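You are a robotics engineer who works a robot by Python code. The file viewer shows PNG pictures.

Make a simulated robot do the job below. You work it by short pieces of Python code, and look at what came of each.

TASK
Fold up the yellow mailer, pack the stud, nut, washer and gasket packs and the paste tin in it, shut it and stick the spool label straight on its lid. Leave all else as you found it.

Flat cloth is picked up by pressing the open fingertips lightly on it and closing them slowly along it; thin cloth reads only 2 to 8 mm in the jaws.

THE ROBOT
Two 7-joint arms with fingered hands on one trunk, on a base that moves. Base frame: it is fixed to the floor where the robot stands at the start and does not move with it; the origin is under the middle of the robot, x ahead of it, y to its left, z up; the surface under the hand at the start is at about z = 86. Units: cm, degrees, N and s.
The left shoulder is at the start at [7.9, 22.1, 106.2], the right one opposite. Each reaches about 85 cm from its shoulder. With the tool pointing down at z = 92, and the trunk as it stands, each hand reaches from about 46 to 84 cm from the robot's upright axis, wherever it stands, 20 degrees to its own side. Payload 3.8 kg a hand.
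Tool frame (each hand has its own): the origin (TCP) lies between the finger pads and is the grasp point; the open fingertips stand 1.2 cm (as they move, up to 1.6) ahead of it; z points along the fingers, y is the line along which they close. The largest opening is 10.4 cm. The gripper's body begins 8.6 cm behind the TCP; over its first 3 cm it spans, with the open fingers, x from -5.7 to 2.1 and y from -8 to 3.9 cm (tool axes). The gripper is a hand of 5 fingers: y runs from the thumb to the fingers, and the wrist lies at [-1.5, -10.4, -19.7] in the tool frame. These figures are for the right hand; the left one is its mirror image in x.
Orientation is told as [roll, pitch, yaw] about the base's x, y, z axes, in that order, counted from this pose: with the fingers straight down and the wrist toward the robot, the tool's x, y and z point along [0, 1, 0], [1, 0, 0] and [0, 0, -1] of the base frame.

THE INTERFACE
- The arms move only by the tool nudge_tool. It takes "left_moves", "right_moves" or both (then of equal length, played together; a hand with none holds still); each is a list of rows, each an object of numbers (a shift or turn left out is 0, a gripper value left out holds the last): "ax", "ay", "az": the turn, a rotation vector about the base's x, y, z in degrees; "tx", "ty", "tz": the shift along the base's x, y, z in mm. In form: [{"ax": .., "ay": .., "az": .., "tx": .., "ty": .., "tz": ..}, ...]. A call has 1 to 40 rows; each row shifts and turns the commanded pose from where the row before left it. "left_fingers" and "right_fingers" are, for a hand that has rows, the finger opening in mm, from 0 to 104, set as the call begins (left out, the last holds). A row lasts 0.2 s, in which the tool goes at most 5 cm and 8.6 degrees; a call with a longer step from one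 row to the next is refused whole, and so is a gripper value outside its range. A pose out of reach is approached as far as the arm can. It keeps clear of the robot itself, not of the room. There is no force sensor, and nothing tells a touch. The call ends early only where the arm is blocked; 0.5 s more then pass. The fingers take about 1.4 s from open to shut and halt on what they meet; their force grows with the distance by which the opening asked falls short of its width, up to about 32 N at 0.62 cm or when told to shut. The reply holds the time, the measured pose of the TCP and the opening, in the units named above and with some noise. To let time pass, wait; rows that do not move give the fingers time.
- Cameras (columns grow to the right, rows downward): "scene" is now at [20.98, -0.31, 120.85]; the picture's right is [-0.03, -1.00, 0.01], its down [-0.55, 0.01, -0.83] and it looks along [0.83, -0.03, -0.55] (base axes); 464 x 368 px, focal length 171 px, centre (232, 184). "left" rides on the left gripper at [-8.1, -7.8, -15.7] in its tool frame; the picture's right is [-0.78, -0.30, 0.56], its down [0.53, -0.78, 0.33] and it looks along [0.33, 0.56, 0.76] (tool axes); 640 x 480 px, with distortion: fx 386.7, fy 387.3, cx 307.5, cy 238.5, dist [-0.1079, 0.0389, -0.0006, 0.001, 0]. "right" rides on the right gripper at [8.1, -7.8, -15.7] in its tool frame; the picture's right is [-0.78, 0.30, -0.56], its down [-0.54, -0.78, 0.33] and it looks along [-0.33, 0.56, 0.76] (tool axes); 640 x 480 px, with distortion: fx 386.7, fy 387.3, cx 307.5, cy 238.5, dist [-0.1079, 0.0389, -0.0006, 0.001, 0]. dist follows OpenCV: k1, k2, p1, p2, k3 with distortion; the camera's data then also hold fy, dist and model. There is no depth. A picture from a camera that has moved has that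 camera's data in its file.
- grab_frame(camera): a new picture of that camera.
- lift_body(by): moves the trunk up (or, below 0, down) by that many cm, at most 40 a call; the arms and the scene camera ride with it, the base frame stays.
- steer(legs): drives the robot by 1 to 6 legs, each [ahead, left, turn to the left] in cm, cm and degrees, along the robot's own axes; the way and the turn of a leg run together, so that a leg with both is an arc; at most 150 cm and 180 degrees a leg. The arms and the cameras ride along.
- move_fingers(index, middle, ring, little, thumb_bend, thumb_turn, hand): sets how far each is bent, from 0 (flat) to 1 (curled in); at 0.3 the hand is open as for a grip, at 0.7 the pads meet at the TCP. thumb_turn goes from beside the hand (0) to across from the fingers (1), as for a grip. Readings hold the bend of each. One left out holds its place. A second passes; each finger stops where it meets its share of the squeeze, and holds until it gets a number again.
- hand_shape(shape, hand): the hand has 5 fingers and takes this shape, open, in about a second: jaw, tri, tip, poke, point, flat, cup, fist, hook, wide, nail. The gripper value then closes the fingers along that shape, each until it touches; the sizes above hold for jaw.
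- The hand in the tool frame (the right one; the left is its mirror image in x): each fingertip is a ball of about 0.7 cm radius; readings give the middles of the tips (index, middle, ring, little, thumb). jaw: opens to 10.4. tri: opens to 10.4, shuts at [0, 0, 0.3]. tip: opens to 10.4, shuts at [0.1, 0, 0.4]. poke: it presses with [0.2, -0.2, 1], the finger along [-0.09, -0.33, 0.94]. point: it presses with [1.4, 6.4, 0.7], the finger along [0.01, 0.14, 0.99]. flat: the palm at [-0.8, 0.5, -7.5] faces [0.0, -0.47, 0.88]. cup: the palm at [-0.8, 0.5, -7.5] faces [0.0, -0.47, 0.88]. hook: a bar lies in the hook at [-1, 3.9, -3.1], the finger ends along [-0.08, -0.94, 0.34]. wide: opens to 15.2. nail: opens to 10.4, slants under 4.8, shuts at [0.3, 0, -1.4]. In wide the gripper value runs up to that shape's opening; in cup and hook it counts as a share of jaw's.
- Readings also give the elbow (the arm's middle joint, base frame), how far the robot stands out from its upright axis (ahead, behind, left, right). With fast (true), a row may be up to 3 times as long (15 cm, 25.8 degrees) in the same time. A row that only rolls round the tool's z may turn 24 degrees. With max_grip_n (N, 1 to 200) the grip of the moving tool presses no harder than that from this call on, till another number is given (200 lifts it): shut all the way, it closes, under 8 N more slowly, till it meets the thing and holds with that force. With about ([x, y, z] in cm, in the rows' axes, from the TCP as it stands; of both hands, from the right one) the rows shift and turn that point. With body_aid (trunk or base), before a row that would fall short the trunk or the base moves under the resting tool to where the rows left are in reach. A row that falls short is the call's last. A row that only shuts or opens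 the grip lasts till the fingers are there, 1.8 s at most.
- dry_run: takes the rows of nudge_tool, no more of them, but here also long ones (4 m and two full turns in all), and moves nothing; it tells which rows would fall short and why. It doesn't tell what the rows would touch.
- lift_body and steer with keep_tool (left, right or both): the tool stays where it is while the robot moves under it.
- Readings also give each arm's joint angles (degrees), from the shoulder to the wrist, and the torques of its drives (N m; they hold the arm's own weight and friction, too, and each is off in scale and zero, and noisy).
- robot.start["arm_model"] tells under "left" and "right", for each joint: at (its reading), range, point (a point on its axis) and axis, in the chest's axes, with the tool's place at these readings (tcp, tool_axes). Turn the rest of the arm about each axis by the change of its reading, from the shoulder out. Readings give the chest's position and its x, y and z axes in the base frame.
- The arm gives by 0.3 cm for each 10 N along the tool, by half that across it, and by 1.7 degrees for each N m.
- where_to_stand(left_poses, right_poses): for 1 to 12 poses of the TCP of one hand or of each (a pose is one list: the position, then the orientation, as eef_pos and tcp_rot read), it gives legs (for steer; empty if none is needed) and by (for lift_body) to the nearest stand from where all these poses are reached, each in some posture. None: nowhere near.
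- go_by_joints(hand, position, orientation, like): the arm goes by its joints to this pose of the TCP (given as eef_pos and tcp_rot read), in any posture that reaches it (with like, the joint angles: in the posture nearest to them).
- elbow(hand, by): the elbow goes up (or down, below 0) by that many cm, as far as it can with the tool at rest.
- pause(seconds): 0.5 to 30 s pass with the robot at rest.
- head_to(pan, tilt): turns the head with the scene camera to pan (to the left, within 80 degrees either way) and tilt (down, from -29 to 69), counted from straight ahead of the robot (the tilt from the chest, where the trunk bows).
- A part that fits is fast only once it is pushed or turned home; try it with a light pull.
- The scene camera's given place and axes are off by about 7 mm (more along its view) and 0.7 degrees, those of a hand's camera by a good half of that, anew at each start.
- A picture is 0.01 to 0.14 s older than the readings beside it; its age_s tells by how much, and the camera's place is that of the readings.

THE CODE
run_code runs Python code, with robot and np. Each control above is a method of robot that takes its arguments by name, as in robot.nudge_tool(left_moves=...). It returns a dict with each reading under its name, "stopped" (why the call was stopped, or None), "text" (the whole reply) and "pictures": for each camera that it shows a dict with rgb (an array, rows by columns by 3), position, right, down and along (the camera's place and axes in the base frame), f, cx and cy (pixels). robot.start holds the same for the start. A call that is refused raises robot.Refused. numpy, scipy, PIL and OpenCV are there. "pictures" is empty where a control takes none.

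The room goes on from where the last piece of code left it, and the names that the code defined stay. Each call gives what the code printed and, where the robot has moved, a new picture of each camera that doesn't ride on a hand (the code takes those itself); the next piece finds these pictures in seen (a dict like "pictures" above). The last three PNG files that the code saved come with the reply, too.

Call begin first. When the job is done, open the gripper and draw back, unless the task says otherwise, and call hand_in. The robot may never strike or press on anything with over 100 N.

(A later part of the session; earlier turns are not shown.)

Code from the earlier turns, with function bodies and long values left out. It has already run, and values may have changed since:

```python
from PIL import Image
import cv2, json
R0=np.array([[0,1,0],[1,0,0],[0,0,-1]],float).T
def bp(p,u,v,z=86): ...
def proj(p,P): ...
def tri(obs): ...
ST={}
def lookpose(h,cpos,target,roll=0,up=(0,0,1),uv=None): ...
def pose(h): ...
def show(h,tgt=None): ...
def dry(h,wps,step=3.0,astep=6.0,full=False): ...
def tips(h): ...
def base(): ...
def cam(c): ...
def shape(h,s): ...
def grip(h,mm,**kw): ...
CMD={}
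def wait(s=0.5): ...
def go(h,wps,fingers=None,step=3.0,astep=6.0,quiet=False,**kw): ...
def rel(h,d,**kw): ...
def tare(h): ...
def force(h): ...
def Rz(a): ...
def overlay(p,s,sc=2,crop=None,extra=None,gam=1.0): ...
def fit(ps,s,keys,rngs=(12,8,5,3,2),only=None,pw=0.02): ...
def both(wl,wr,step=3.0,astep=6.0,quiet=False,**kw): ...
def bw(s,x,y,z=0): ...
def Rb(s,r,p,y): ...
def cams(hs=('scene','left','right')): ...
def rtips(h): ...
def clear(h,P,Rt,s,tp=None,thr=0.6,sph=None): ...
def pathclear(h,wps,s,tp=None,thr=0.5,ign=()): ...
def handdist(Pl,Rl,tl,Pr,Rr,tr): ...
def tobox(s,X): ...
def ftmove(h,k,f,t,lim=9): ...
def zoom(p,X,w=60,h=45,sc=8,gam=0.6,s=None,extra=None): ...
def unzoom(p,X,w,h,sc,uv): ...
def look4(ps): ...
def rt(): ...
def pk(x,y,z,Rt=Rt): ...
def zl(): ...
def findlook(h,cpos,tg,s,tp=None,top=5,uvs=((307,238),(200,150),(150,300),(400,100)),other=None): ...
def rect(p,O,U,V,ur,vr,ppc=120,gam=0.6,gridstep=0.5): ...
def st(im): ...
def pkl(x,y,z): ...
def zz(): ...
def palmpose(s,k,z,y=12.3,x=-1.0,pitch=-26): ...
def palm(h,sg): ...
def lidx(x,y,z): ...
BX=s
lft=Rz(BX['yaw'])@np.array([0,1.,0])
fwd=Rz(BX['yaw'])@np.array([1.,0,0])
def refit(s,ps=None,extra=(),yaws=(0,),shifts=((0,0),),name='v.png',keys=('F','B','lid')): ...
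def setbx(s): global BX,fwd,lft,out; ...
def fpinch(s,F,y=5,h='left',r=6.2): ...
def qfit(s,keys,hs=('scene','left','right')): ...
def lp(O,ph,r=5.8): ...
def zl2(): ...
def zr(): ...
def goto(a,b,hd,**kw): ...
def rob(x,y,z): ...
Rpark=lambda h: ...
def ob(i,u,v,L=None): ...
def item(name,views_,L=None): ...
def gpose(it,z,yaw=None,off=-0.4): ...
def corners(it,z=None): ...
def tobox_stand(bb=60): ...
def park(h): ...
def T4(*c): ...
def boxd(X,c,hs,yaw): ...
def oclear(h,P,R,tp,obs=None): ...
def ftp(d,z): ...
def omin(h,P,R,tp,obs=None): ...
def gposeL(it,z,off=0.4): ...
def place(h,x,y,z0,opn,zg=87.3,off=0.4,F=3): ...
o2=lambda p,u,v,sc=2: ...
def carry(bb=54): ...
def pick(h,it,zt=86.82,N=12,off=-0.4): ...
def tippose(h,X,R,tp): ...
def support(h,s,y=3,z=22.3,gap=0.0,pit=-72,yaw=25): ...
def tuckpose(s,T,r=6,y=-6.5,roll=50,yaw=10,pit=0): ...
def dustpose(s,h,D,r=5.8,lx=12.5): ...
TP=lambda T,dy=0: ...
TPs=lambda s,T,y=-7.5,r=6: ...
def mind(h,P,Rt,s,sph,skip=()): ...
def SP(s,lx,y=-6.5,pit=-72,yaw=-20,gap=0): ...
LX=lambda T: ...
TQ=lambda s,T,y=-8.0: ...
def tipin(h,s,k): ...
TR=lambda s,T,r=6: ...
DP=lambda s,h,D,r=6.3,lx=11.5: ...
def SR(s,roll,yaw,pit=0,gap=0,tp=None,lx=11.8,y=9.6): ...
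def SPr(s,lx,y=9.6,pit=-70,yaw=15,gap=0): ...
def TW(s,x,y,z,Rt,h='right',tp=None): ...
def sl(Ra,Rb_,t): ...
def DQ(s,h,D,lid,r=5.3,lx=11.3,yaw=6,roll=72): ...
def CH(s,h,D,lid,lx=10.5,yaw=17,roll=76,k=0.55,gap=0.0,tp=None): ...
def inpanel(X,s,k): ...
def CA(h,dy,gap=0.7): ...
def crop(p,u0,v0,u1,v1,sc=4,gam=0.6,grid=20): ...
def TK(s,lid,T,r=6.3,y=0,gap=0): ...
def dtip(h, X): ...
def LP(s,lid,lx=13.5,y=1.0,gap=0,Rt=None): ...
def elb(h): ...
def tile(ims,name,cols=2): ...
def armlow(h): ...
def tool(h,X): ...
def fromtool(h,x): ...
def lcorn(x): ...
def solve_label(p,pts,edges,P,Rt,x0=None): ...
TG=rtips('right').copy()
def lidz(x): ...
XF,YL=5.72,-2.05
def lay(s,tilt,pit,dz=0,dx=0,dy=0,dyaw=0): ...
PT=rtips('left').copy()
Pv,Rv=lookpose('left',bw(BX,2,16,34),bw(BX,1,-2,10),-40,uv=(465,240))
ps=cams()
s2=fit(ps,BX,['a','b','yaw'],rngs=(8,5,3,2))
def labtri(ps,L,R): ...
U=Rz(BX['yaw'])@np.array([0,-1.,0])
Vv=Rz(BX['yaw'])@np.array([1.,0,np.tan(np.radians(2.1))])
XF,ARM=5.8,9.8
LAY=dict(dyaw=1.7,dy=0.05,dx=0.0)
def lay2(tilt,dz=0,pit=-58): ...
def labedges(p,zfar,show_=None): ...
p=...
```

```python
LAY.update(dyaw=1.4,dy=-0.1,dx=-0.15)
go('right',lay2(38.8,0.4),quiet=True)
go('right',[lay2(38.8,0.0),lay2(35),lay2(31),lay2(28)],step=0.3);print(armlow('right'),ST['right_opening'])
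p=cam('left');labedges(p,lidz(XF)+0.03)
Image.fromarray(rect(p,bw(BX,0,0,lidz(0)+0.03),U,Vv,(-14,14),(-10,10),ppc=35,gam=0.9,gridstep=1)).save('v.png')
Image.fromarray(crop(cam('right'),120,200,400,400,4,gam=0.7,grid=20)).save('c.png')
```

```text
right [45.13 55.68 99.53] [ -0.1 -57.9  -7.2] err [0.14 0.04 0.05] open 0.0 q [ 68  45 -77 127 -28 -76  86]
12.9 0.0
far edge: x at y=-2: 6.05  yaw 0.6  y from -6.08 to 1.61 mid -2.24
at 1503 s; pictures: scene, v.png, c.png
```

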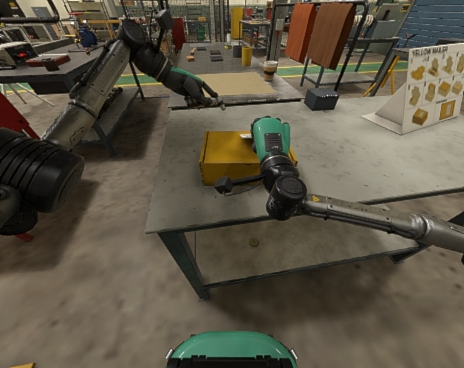

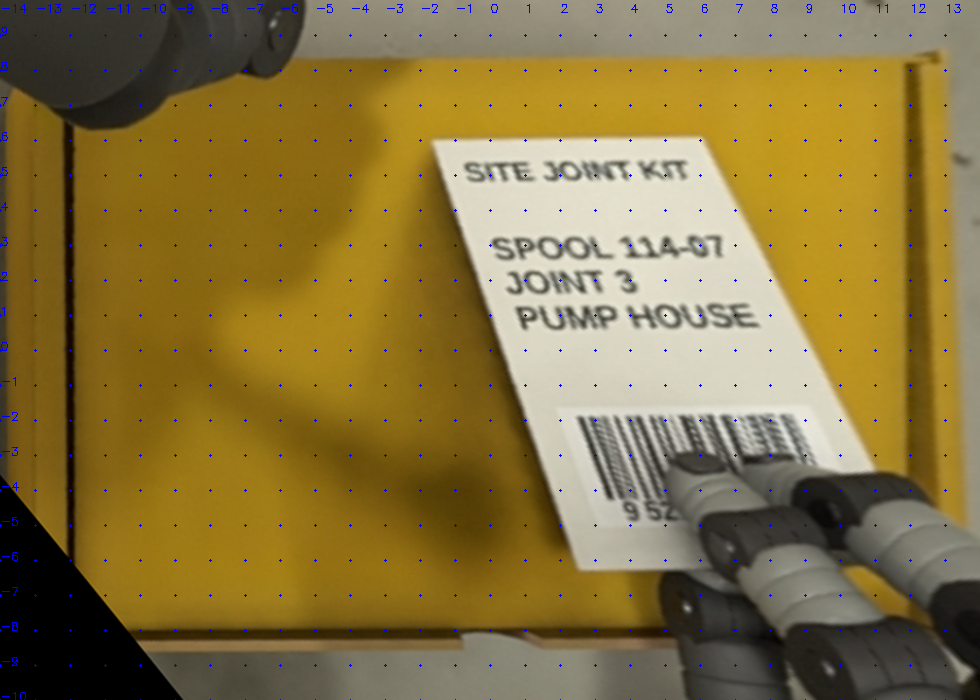

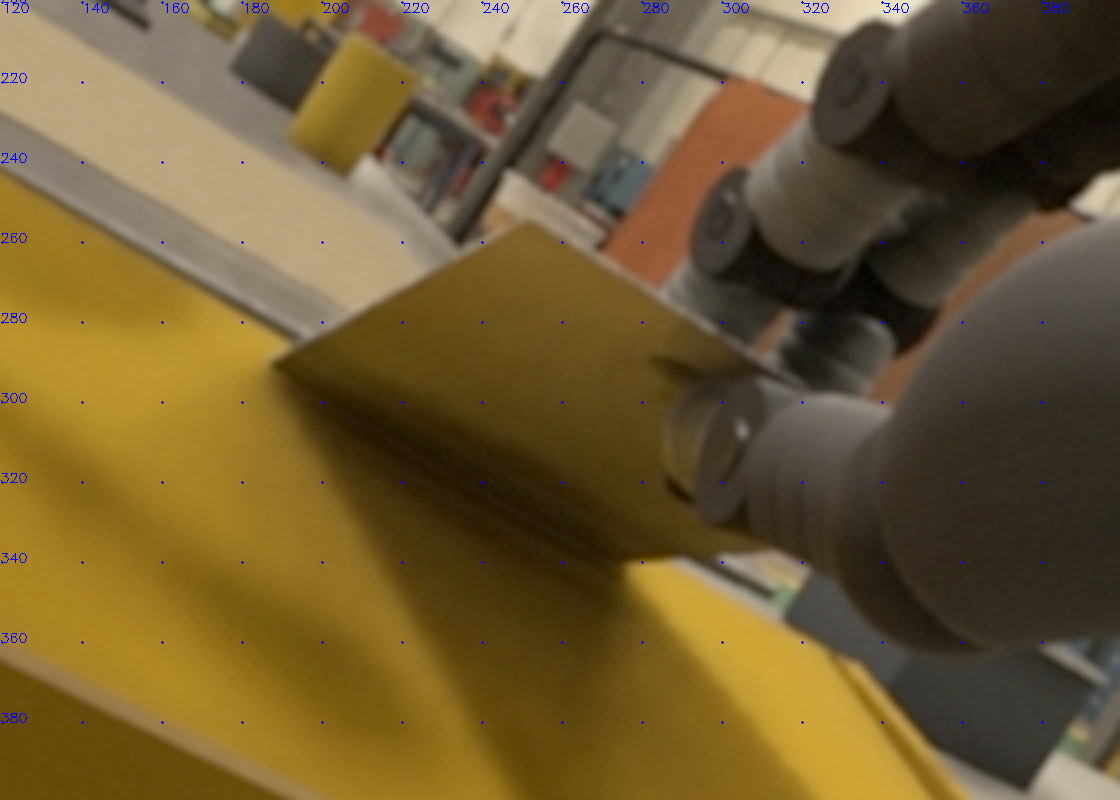

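```python
LAY.update(dyaw=1.3,dy=0.0,dx=-0.35)
print(clear('right',*lay2(17),BX,rtips('right'),thr=1.5))
go('right',[lay2(25),lay2(21),lay2(17)],step=0.3);print(armlow('right'),ST['right_opening'],force('right').round(1))
ps=cams();p=ps[1];labedges(p,lidz(XF)+0.03)
Image.fromarray(rect(p,bw(BX,0,0,lidz(0)+0.03),U,Vv,(-14,14),(-10,10),ppc=35,gam=0.9,gridstep=1)).save('v.png')
Image.fromarray(crop(ps[2],120,200,400,400,4,gam=0.7,grid=20)).save('c.png')
```

```text
F:th 1.4
right [44.19 55.93 97.81] [ -0.1 -57.9  -7.2] err [0.1  0.05 0.06] open 0.0 q [ 66  45 -78 127 -31 -76  87]
11.8 0.0 [ 6.1  0.  -1. ]
far edge: x at y=-2: 5.71  yaw 0.6  y from -5.92 to 1.74 mid -2.09
at 1506 s; pictures: scene, v.png, c.png
```

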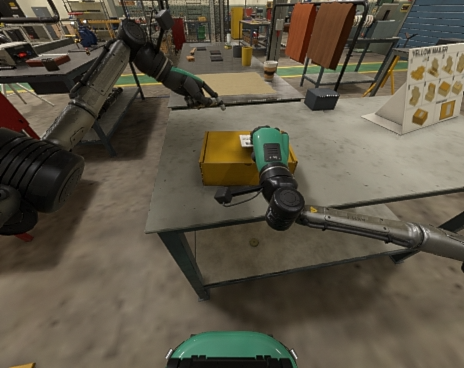

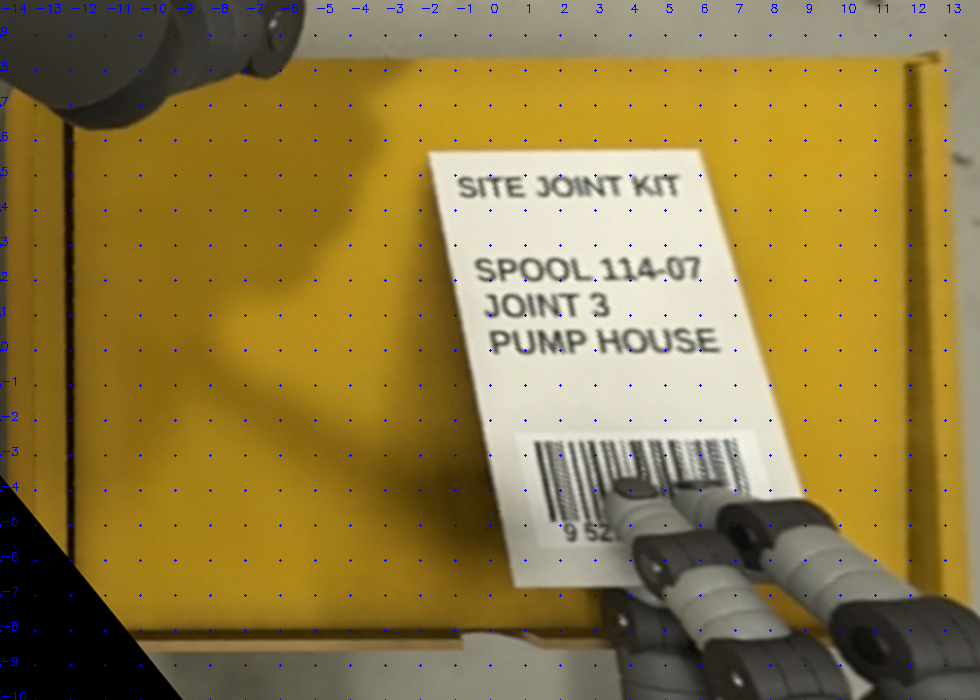

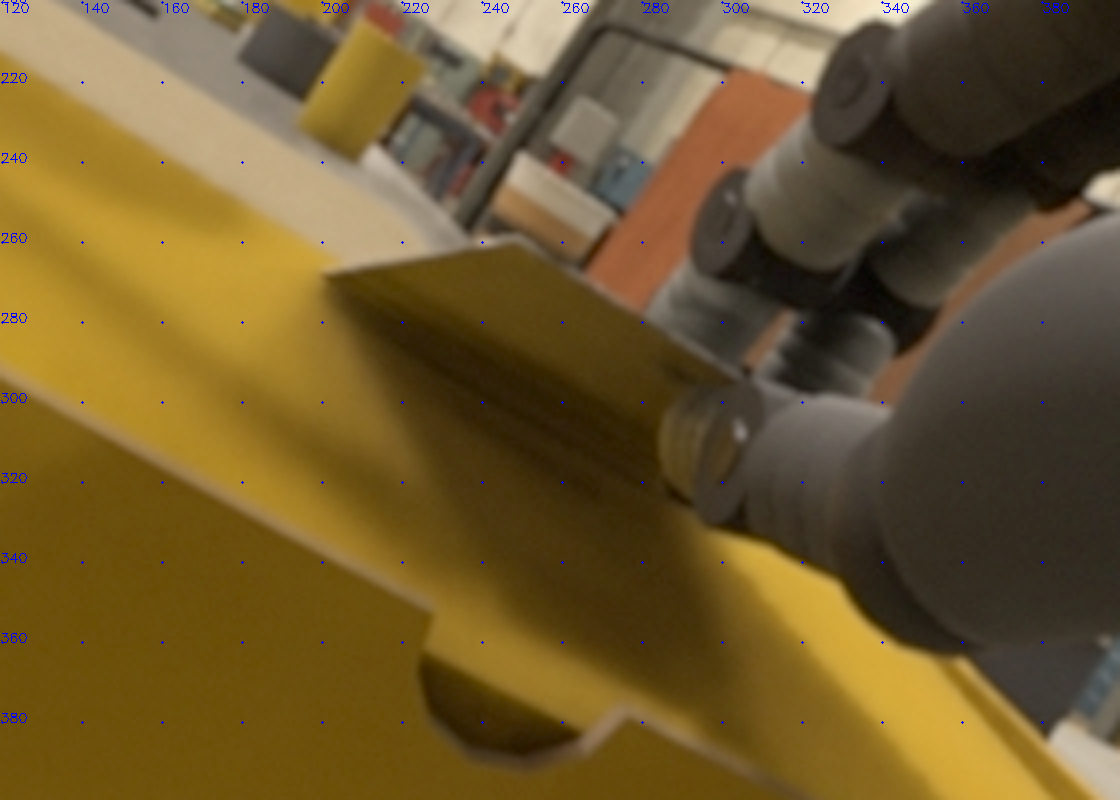

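```python
Rl=Rb(BX,-8,-5,-62)
def LT(x,y,dz,Rt=None): return tippose('left',bw(BX,x,y,lidz(x)+0.72+dz),Rl if Rt is None else Rt,PT)
w=[LT(5.5,1,4.5),LT(4.5,-2.1,2.5),LT(4.5,-2.1,0.9)]
print(pathclear('left',w,BX,thr=0.5),dry('left',w),[handdist(*x,PT,*CMD['right'],TG) for x in w])
go('left',w,step=1.0)
tare('left');tare('right')
for i in range(9):
    rel('left',(0,0,-0.12),quiet=True);f=force('left');t=tobox(BX,tips('left')[0]);print(t.round(2),round(t[2]-0.72-lidz(t[0]),2),f.round(1),force('right').round(1))
    if f[2]>3.5: break
ps=cams();tile([overlay(ps[1],None,1.2,gam=0.9),crop(ps[2],120,160,400,400,2,gam=0.7,grid=20)],'v.png',2)
```

```text
True every row is in reach ['tip0-tip0 8.1', 'th-tip0 5.5', 'th-tip0 5.2']
left [51.87 60.86 95.63] [ -8.2  -5.2 -71. ] err [-0.06 -0.04 -0.01] open 0.01 q [ 80  13 -43  63  75 -79 -24]
[ 4.45 -2.12 10.15] 0.85 [-0.7  0.3  0.8] [ 0.5 -0.1  0. ]
[ 4.42 -2.11 10.07] 0.77 [-0.6  0.9  1. ] [ 0.1 -0.1 -0.1]
[ 4.37 -2.23  9.9 ] 0.6 [-0.6 -0.2  0.4] [ 0.5 -0.  -0.3]
[ 4.41 -2.22  9.85] 0.55 [-0.5  1.1  1.3] [-0.2 -0.1  0.2]
[ 4.35 -2.13  9.83] 0.53 [-0.2 -0.7  2. ] [-1.  -0.3 -0.2]
[ 4.39 -2.11  9.66] 0.36 [ 0.3 -0.8  3.5] [ 0.4 -0.3 -0.4]
at 1513 s; pictures: scene, v.png
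```

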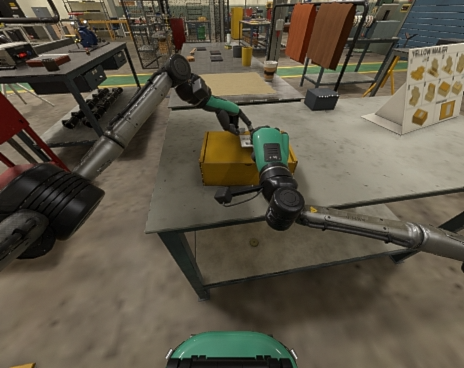

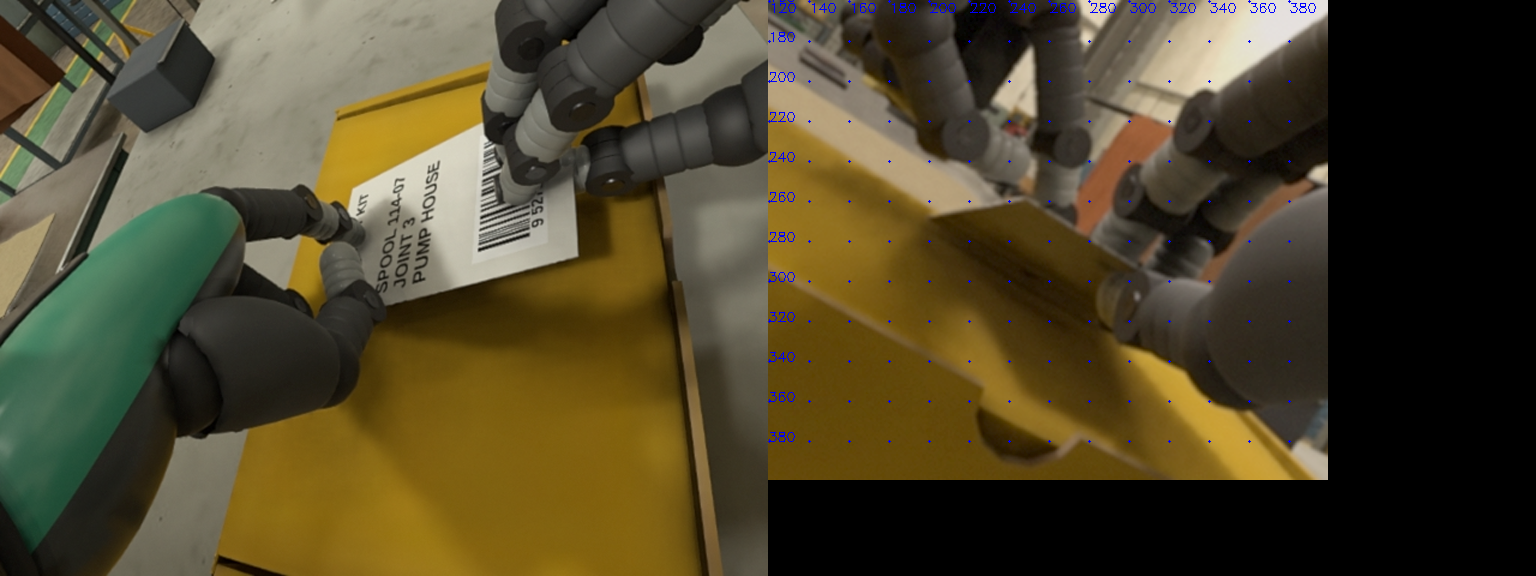

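```python
rel('left',(0,0,-0.1),quiet=True);print(force('left').round(1))
grip('right',8);wait(0.6);tp=rtips('right');print(tp.round(2)[[0,1,4]],force('left').round(1))
P0,Rr=CMD['right']
w=[(P0-fwd*1.2,Rr),(P0-fwd*2.4+[0,0,0.05],Rr),(P0-fwd*3.6+[0,0,0.3],Rr)]
for x in w: print(clear('right',*x,BX,tp,thr=1.0))
assert pathclear('right',w,BX,tp,thr=0.1)
Pl=CMD['left'][0]
both([(Pl+[0,0,-0.03],Rl),(Pl+[0,0,-0.15],Rl),(Pl+[0,0,-0.3],Rl)],w,step=0.3)
print(force('left').round(1),tobox(BX,tips('left')[0]).round(2))
ps=cams();tile([overlay(ps[1],None,1.2,gam=0.9),crop(ps[2],120,160,400,400,2,gam=0.7,grid=20)],'v.png',2)
```

```text
[ 0.  -0.9  3.5]
[[ 0.86  1.    0.42]
 [-0.81  1.    0.43]
 [ 0.   -1.09  0.28]] [ 0.6 -1.7  3. ]
F:th 0.6
F:th 0.8

left [51.83 60.88 94.56] [ -8.1  -5.6 -70.8] err [-0.1  -0.02  0.04] open 0.01 q [ 78  13 -43  64  74 -78 -24]
right [40.67 56.63 98.02] [ -0.2 -57.9  -7.3] err [ 0.13  0.2  -0.03] open 0.85 q [ 64  47 -79 134 -33 -81  86]
[ 1.1 -0.1  4. ] [ 4.37 -2.12  9.24]
at 1518 s; pictures: scene, v.png
```

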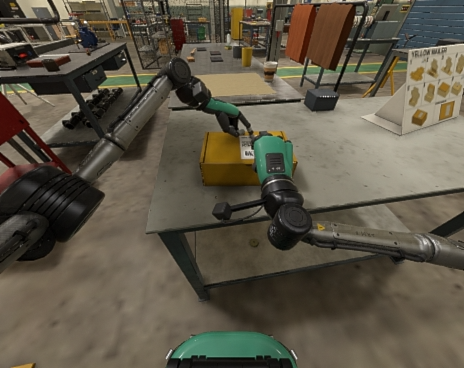

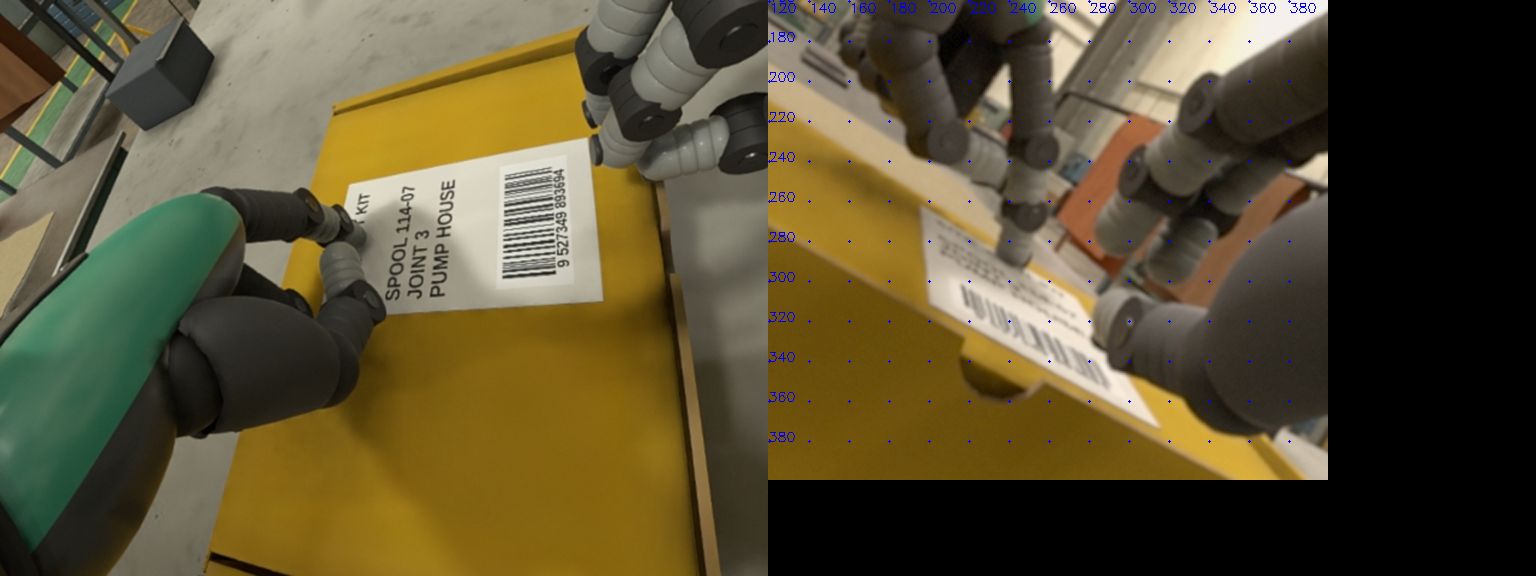

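```python
P0,Rr=CMD['right']
go('right',[(P0+[0,0,3],Rr),(P0+[0,0,7]-lft*6+fwd*2,Rr),(P0+[0,0,9]-lft*22+fwd*5,Rr)],step=1.5);print(elb('right'))
def press(x,y,F=9,hold=1.0,first=False):
    if not first:
        go('left',[LT(x,y,0.9)],step=1.0,quiet=True);go('left',LT(x,y,0.3),quiet=True);tare('left')
    for i in range(10):
        rel('left',(0,0,-0.15),quiet=True);f=force('left')
        if f[2]>F: break
    wait(hold);f=force('left');t=tobox(BX,tips('left')[0]);print(t.round(2),round(t[2]-0.72-lidz(t[0]),2),f.round(1),i,rtips('left')[0].round(1))
    go('left',LT(t[0],t[1],0.9),quiet=True)
press(4.4,-2.1,first=True)
press(0,-2.1)
p=cam('left')
Image.fromarray(rect(p,bw(BX,0,0,lidz(0)+0.03),U,Vv,(-14,14),(-10,10),ppc=35,gam=0.9,gridstep=1)).save('v.png')
```

```text
right [ 42.01  34.11 107.22] [ -0.1 -57.9  -7.4] err [-0.08  0.18  0.17] open 0.85 q [ 68  88 -62 131 -13 -42  99]
[ -8.9  19.8 110.2]
[ 4.3  -2.1   9.26] -0.03 [ 1.8 -0.1 10. ] 4 [1.4 6.3 0. ]
[-0.17 -2.04  9.15] 0.02 [ 4.  -2.8 10.3] 8 [1.4 6.3 0. ]
at 1535 s; pictures: scene, v.png
```

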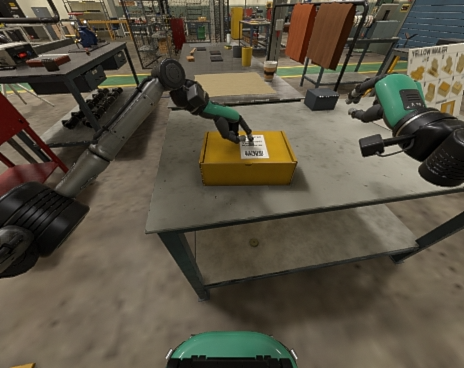

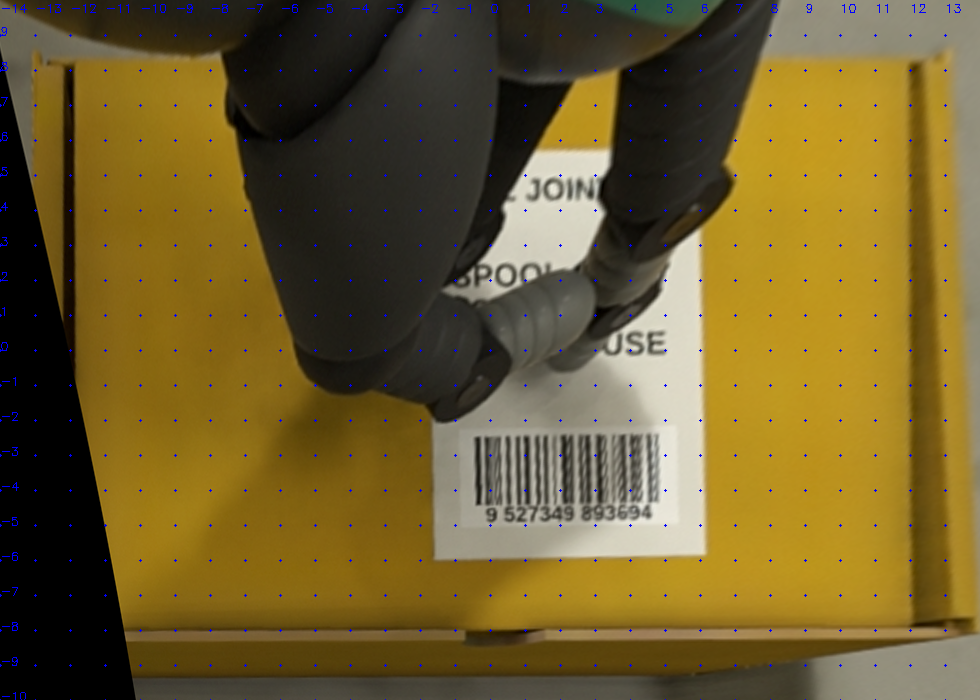

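```python
pts=[(-4.3,-2.2),(-4.5,0.4),(-4.5,-4.8),(0,-4.8),(4.3,-4.7),(4.3,0.5),(0,0.4)]
for x,y in pts:
    c=clear('left',*LT(x,y,0),BX,PT,thr=0.7);print(x,y,c)
    press(x,y,F=7.5,hold=0.7)
go('left',[LT(0,2,4),(Pv,Rv)])
ps=cams();s2=fit(ps,BX,['a','b','yaw','lid'],rngs=(8,5,3,2))
Image.fromarray(rect(ps[1],bw(s2,0,0,lidz(0)+0.03),U,Vv,(-14,14),(-10,10),ppc=40,gam=0.9,gridstep=1)).save('v.png')
```

```text
-4.3 -2.2 lid:tip0 -0.0
[-4.49 -2.01  9.04] 0.07 [ 2.  -4.1  7.8] 7 [1.4 6.3 0. ]
-4.5 0.4 lid:tip0 -0.0
[-4.73  0.49  8.79] -0.17 [ 0.2 -2.9  8.5] 7 [1.4 6.3 0.1]
-4.5 -4.8 lid:tip0 -0.0
[-4.52 -4.81  9.12] 0.15 [ 1.9 -3.9  7.2] 6 [ 1.4  6.2 -0.1]
0 -4.8 lid:tip0 -0.0
[-0.2  -4.75  9.11] -0.02 [ 2.5 -4.4  7.2] 6 [ 1.5  6.3 -0. ]
4.3 -4.7 lid:tip0 -0.0
[ 3.95 -4.74  9.12] -0.17 [ 1.6 -2.5  6.9] 7 [1.4 6.2 0. ]
4.3 0.5 lid:tip0 -0.0
[4.1  0.48 9.27] -0.02 [ 2.8 -2.4  7.9] 8 [ 1.4  6.4 -0. ]
0 0.4 lid:tip0 -0.0
[-0.39  0.53  9.02] -0.1 [ 1.6 -2.3  7.6] 6 [1.4 6.3 0. ]
left [ 55.34  67.51 101.61] [-36.6   8.6 -40.7] err [-0.24  0.15 -0.08] open 9.58 q [ 89  14 -36  44  78 -88   5]
fit {'a': 48.59, 'b': 57.15, 'yaw': -8.56, 'lid': 91.23} n 952 med 0.48
at 1594 s; pictures: scene, v.png
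```

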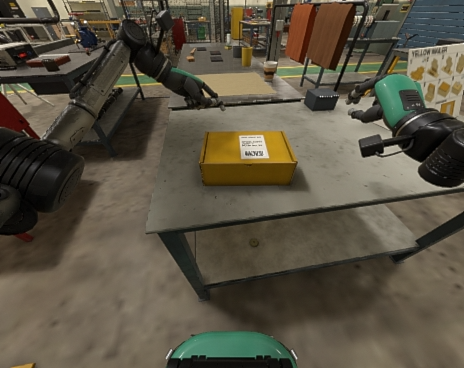

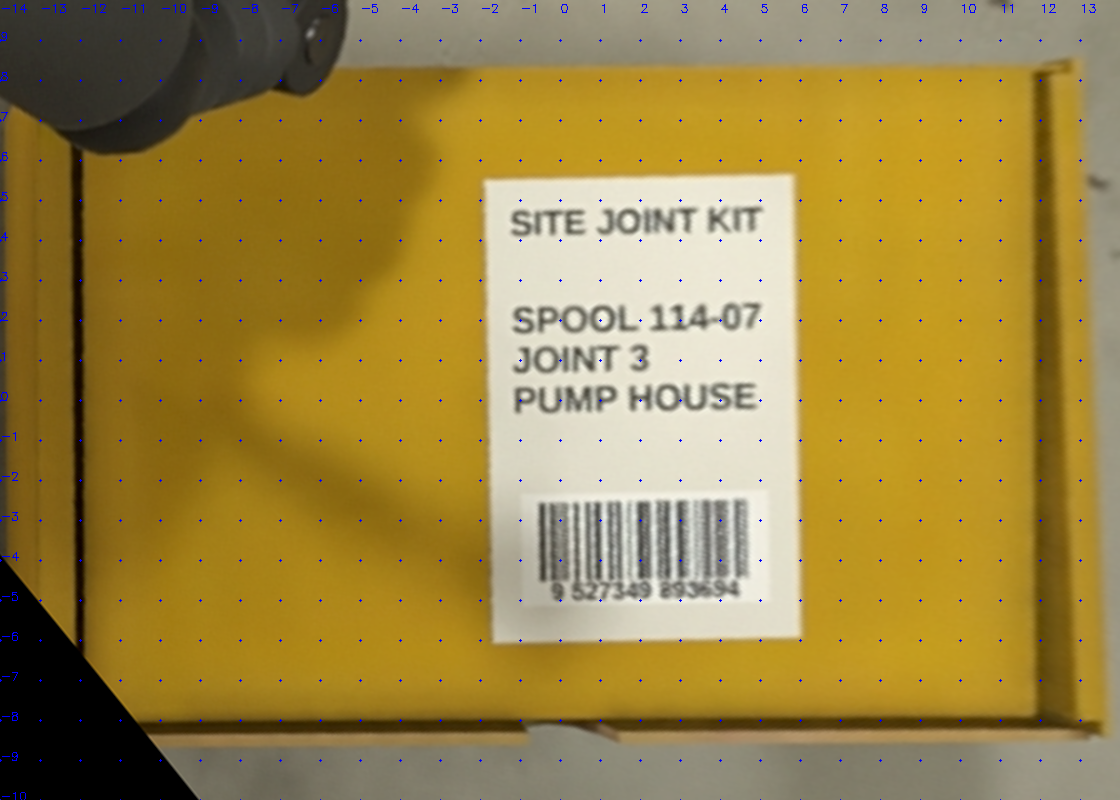

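```python
setbx({**s2,'lid':92.1})
def labpose(p):
    im=rect(p,bw(BX,0,0,lidz(0)+0.03),U,Vv,(-14,14),(-10,10),ppc=40,gam=1.0,gridstep=0)
    m=((im[...,2]>110)&(im[...,0]>140)).astype(np.uint8);m[:110]=0;m[700:]=0;m[:,:400]=0;m[:,900:]=0
    m=cv2.morphologyEx(m,cv2.MORPH_CLOSE,np.ones((41,41),np.uint8))
    c=max(cv2.findContours(m,cv2.RETR_EXTERNAL,cv2.CHAIN_APPROX_NONE)[0],key=len);(u,v),(w_,h_),a=cv2.minAreaRect(c)
    ye=((im[...,0].astype(int)-im[...,2])>60)
    col=[np.argmax(ye[30:200,j])+30 for j in(560,960)]
    print('label centre u %.2f x %.2f size %.2f %.2f ang %.1f | lid back edge x'%(u/40-14,10-v/40,w_/40,h_/40,a),[round(10-c_/40,2) for c_ in col])
labpose(ps[1])
go('left',[LT(0,2,4),LT(0,-2.1,1.0),LT(0,-2.1,0.3)],quiet=True);tare('left')
for i in range(8):
    rel('left',(0,0,-0.1),quiet=True);f=force('left')
    if f[2]>1.8: break
print(f.round(1),tobox(BX,tips('left')[0]).round(2))
for i in range(3):
    rel('left',fwd*0.25,quiet=True);print(force('left').round(1),tobox(BX,tips('left')[0]).round(2))
go('left',[LT(0.7,-2.1,1.2),LT(0,2,4),(Pv,Rv)])
ps=cams();labpose(ps[1])
Image.fromarray(rect(ps[1],bw(BX,0,0,lidz(0)+0.03),U,Vv,(-14,14),(-10,10),ppc=40,gam=0.9,gridstep=1)).save('v.png')
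```

```text
label centre u 2.07 x -0.20 size 11.61 7.77 ang 89.0 | lid back edge x [np.float64(8.38), np.float64(8.43)]
[0.2 0.6 1.9] [-0.22 -2.07  9.16]
[-0.1  0.3  1.4] [-0.07 -1.99  9.21]
[-0.7  0.3  0.8] [ 0.3  -2.2   9.23]
[-0.3 -0.1  1.5] [ 0.47 -2.01  9.29]
left [ 55.69  67.4  101.6 ] [-36.7   8.5 -40.9] err [ 0.12  0.04 -0.09] open 0.0 q [ 89  13 -35  42  78 -88   4]
label centre u 2.15 x -0.17 size 11.68 7.82 ang 89.0 | lid back edge x [np.float64(8.48), np.float64(8.5)]
at 1603 s; pictures: scene, v.png
```

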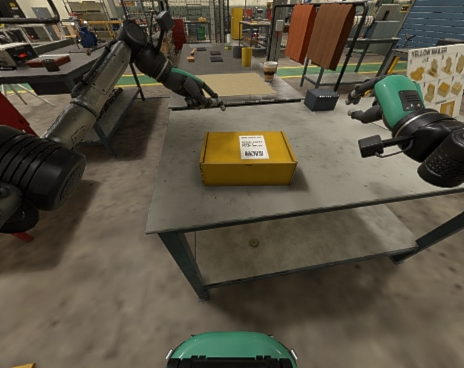

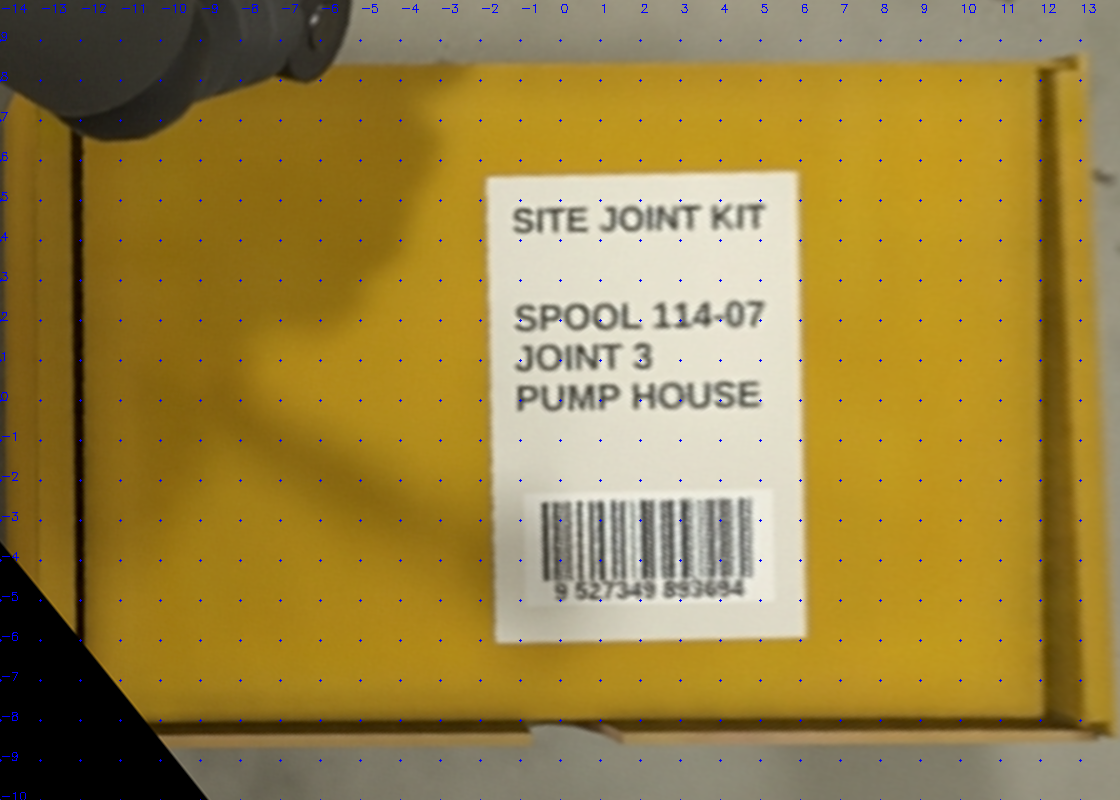

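```python
w=[(bw(BX,-6,20,22),Rb(BX,0,-10,-45)),(rob(40,30,108),Rz(base()[1]-40)@R0)]
print(pathclear('left',w,BX,thr=2),dry('left',w));go('left',w)
w=[(bw(BX,-7,-21,19),Rb(BX,35,-20,20))]
print(pathclear('right',w,BX,thr=2),dry('right',w));go('right',w);print(elb('right'),armlow('right'))
ps=cams();s2=fit(ps,BX,['a','b','yaw','lid','L','R','F'],rngs=(8,5,3,2))
tile([overlay(ps[1],None,1.25,gam=0.8),overlay(ps[2],None,1.25,gam=0.8)],'v.png',2)
Image.fromarray(overlay(ps[0],None,3,extra=[(85.9,2.1,93.4),(86.3,13.75,93.4),(58,-11,86)])).save('s.png')
```

```text
True every row is in reach
left [ 33.88  95.16 107.54] [  0.1  -0.2 -49.8] err [-0.1   0.43 -0.46] open 0.0 q [ 33  74  16 123 101 -94  -3]
True every row is in reach
right [ 38.59  37.47 105.07] [ 35.3 -19.9  11.6] err [ 0.05  0.05 -0.05] open 0.88 q [ 69  80 -47 101 128 -48  -8]
[ -5.7  19.7 109. ] 26.3
fit {'a': 48.77, 'b': 57.24, 'yaw': -8.76, 'lid': 91.66, 'L': 90.07, 'R': 87.53, 'F': 90.64} n 1319 med 0.41
at 1609 s; pictures: scene, v.png, s.png
```

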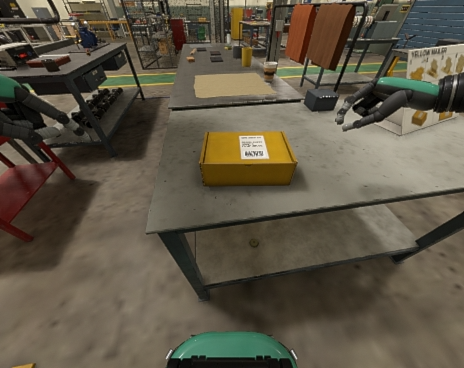

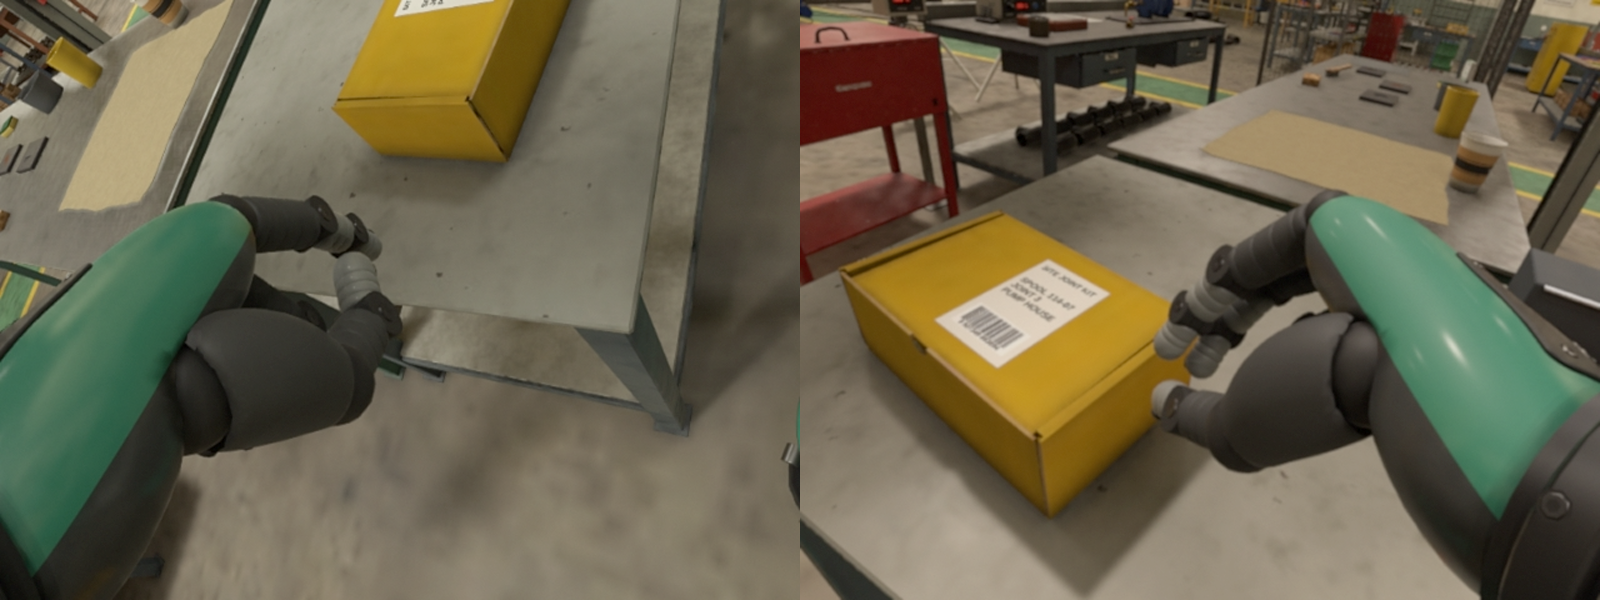

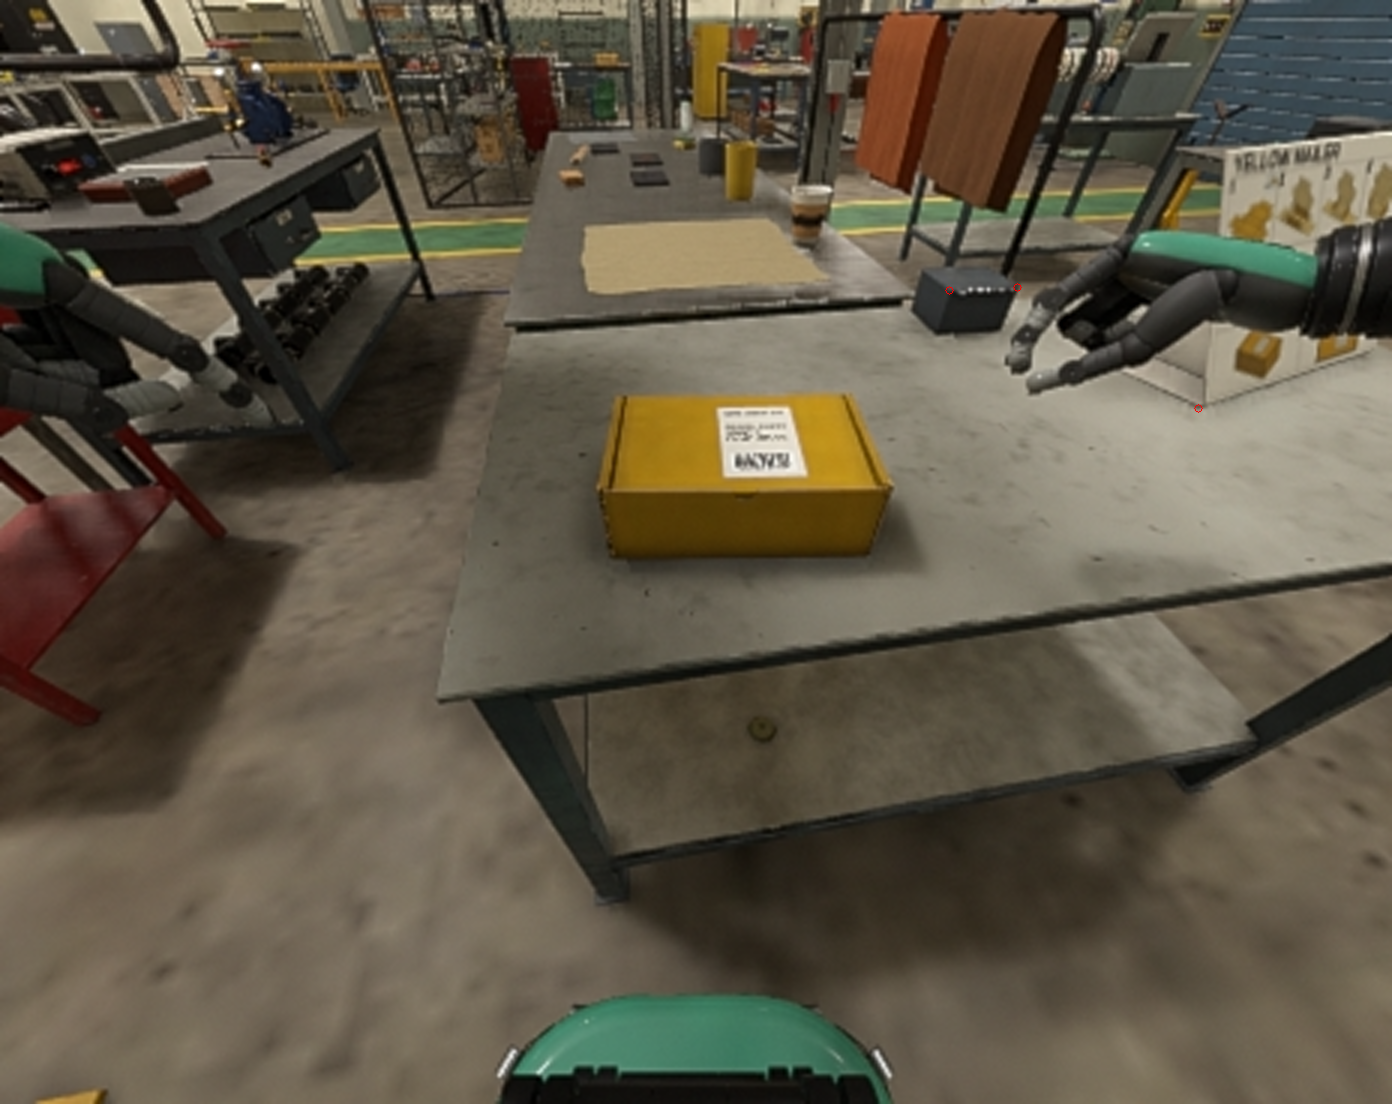

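```python
hd=base()[1]
w=[(rob(42,-32,108),Rz(hd+40)@R0)]
print(dry('right',w));go('right',w)
for h in('left','right'): shape(h,'jaw');grip(h,100,max_grip_n=30)
wait(8)
show('left');show('right')
ps=cams();s2=fit(ps,BX,['a','b','yaw','lid'],rngs=(8,5,3,2))
a=cv2.resize(robot.start['pictures']['scene']['rgb'],None,fx=2,fy=2,interpolation=cv2.INTER_CUBIC)
tile([a,overlay(ps[0],None,2)],'v.png',2)
```

```text
every row is in reach
right [ 25.42  33.45 107.91] [ 0.   0.1 30.1] err [-0.09  0.17 -0.09] open 0.88 q [ 78  93 -38 117 112 -79 -10]
left [ 33.88  95.13 107.51] [  0.2   0.  -49.8]  open 9.69 q [ 33  74  16 123 101 -94  -3]
right [ 25.41  33.45 107.89] [ 0.1  0.2 30.1]  open 9.84 q [ 78  93 -38 117 112 -79 -10]
fit {'a': 48.88, 'b': 57.08, 'yaw': -8.87, 'lid': 92.35} n 1224 med 0.38
at 1623 s; pictures: scene, v.png
```

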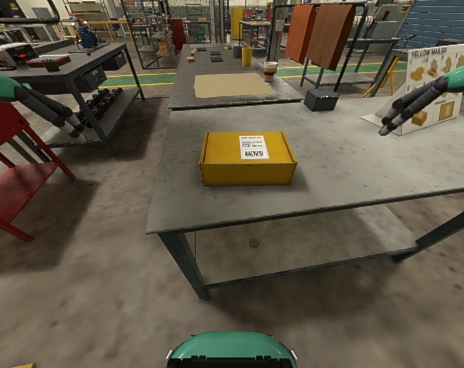

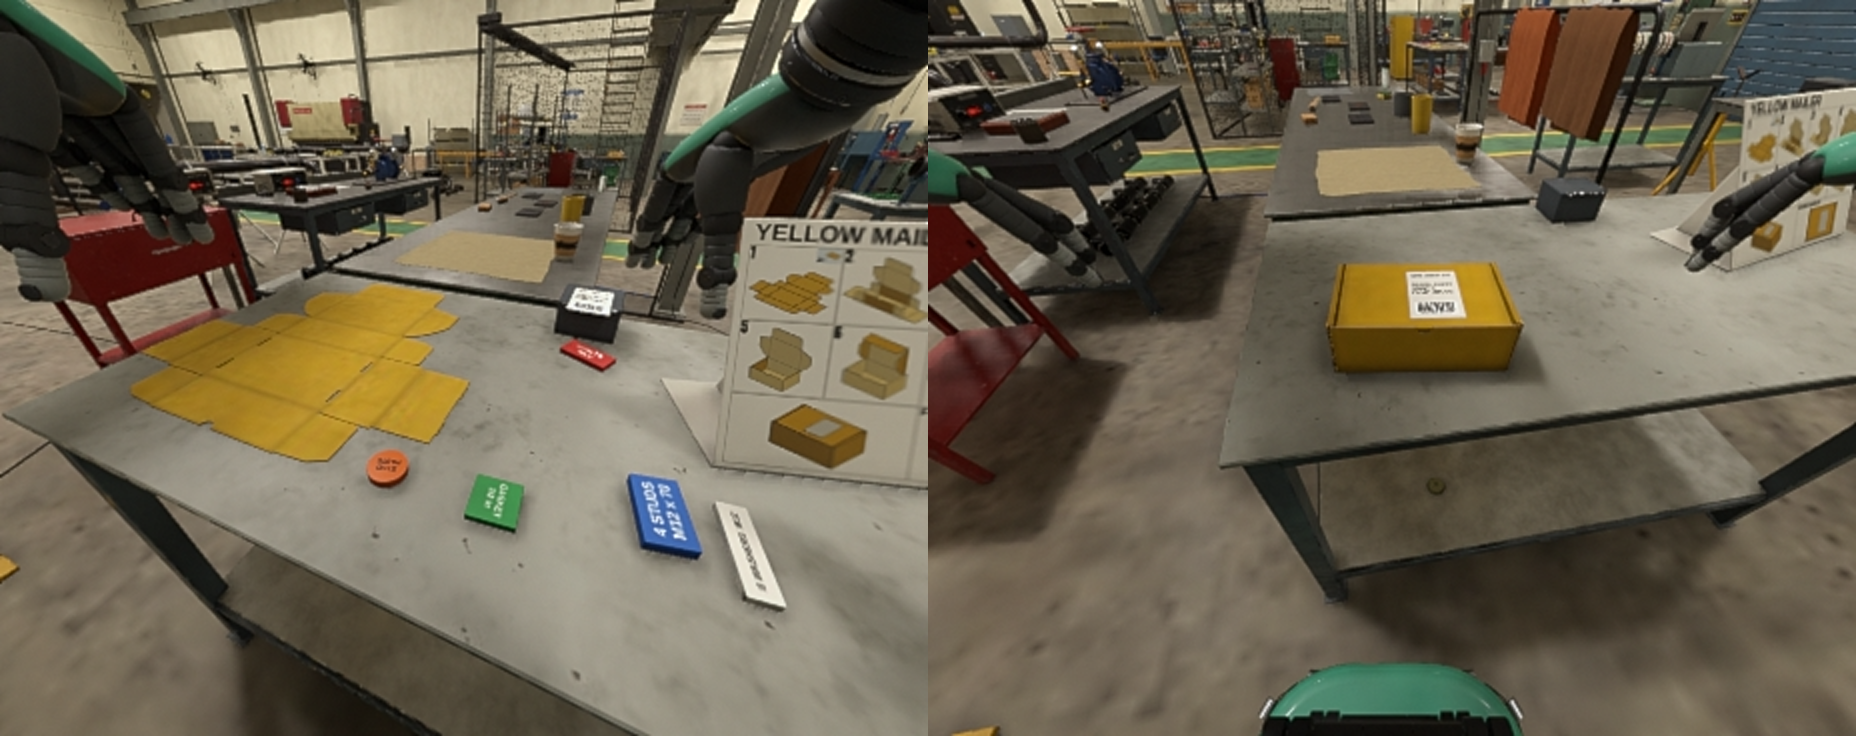

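Request:
hand_in()

```text
Handed in.
```

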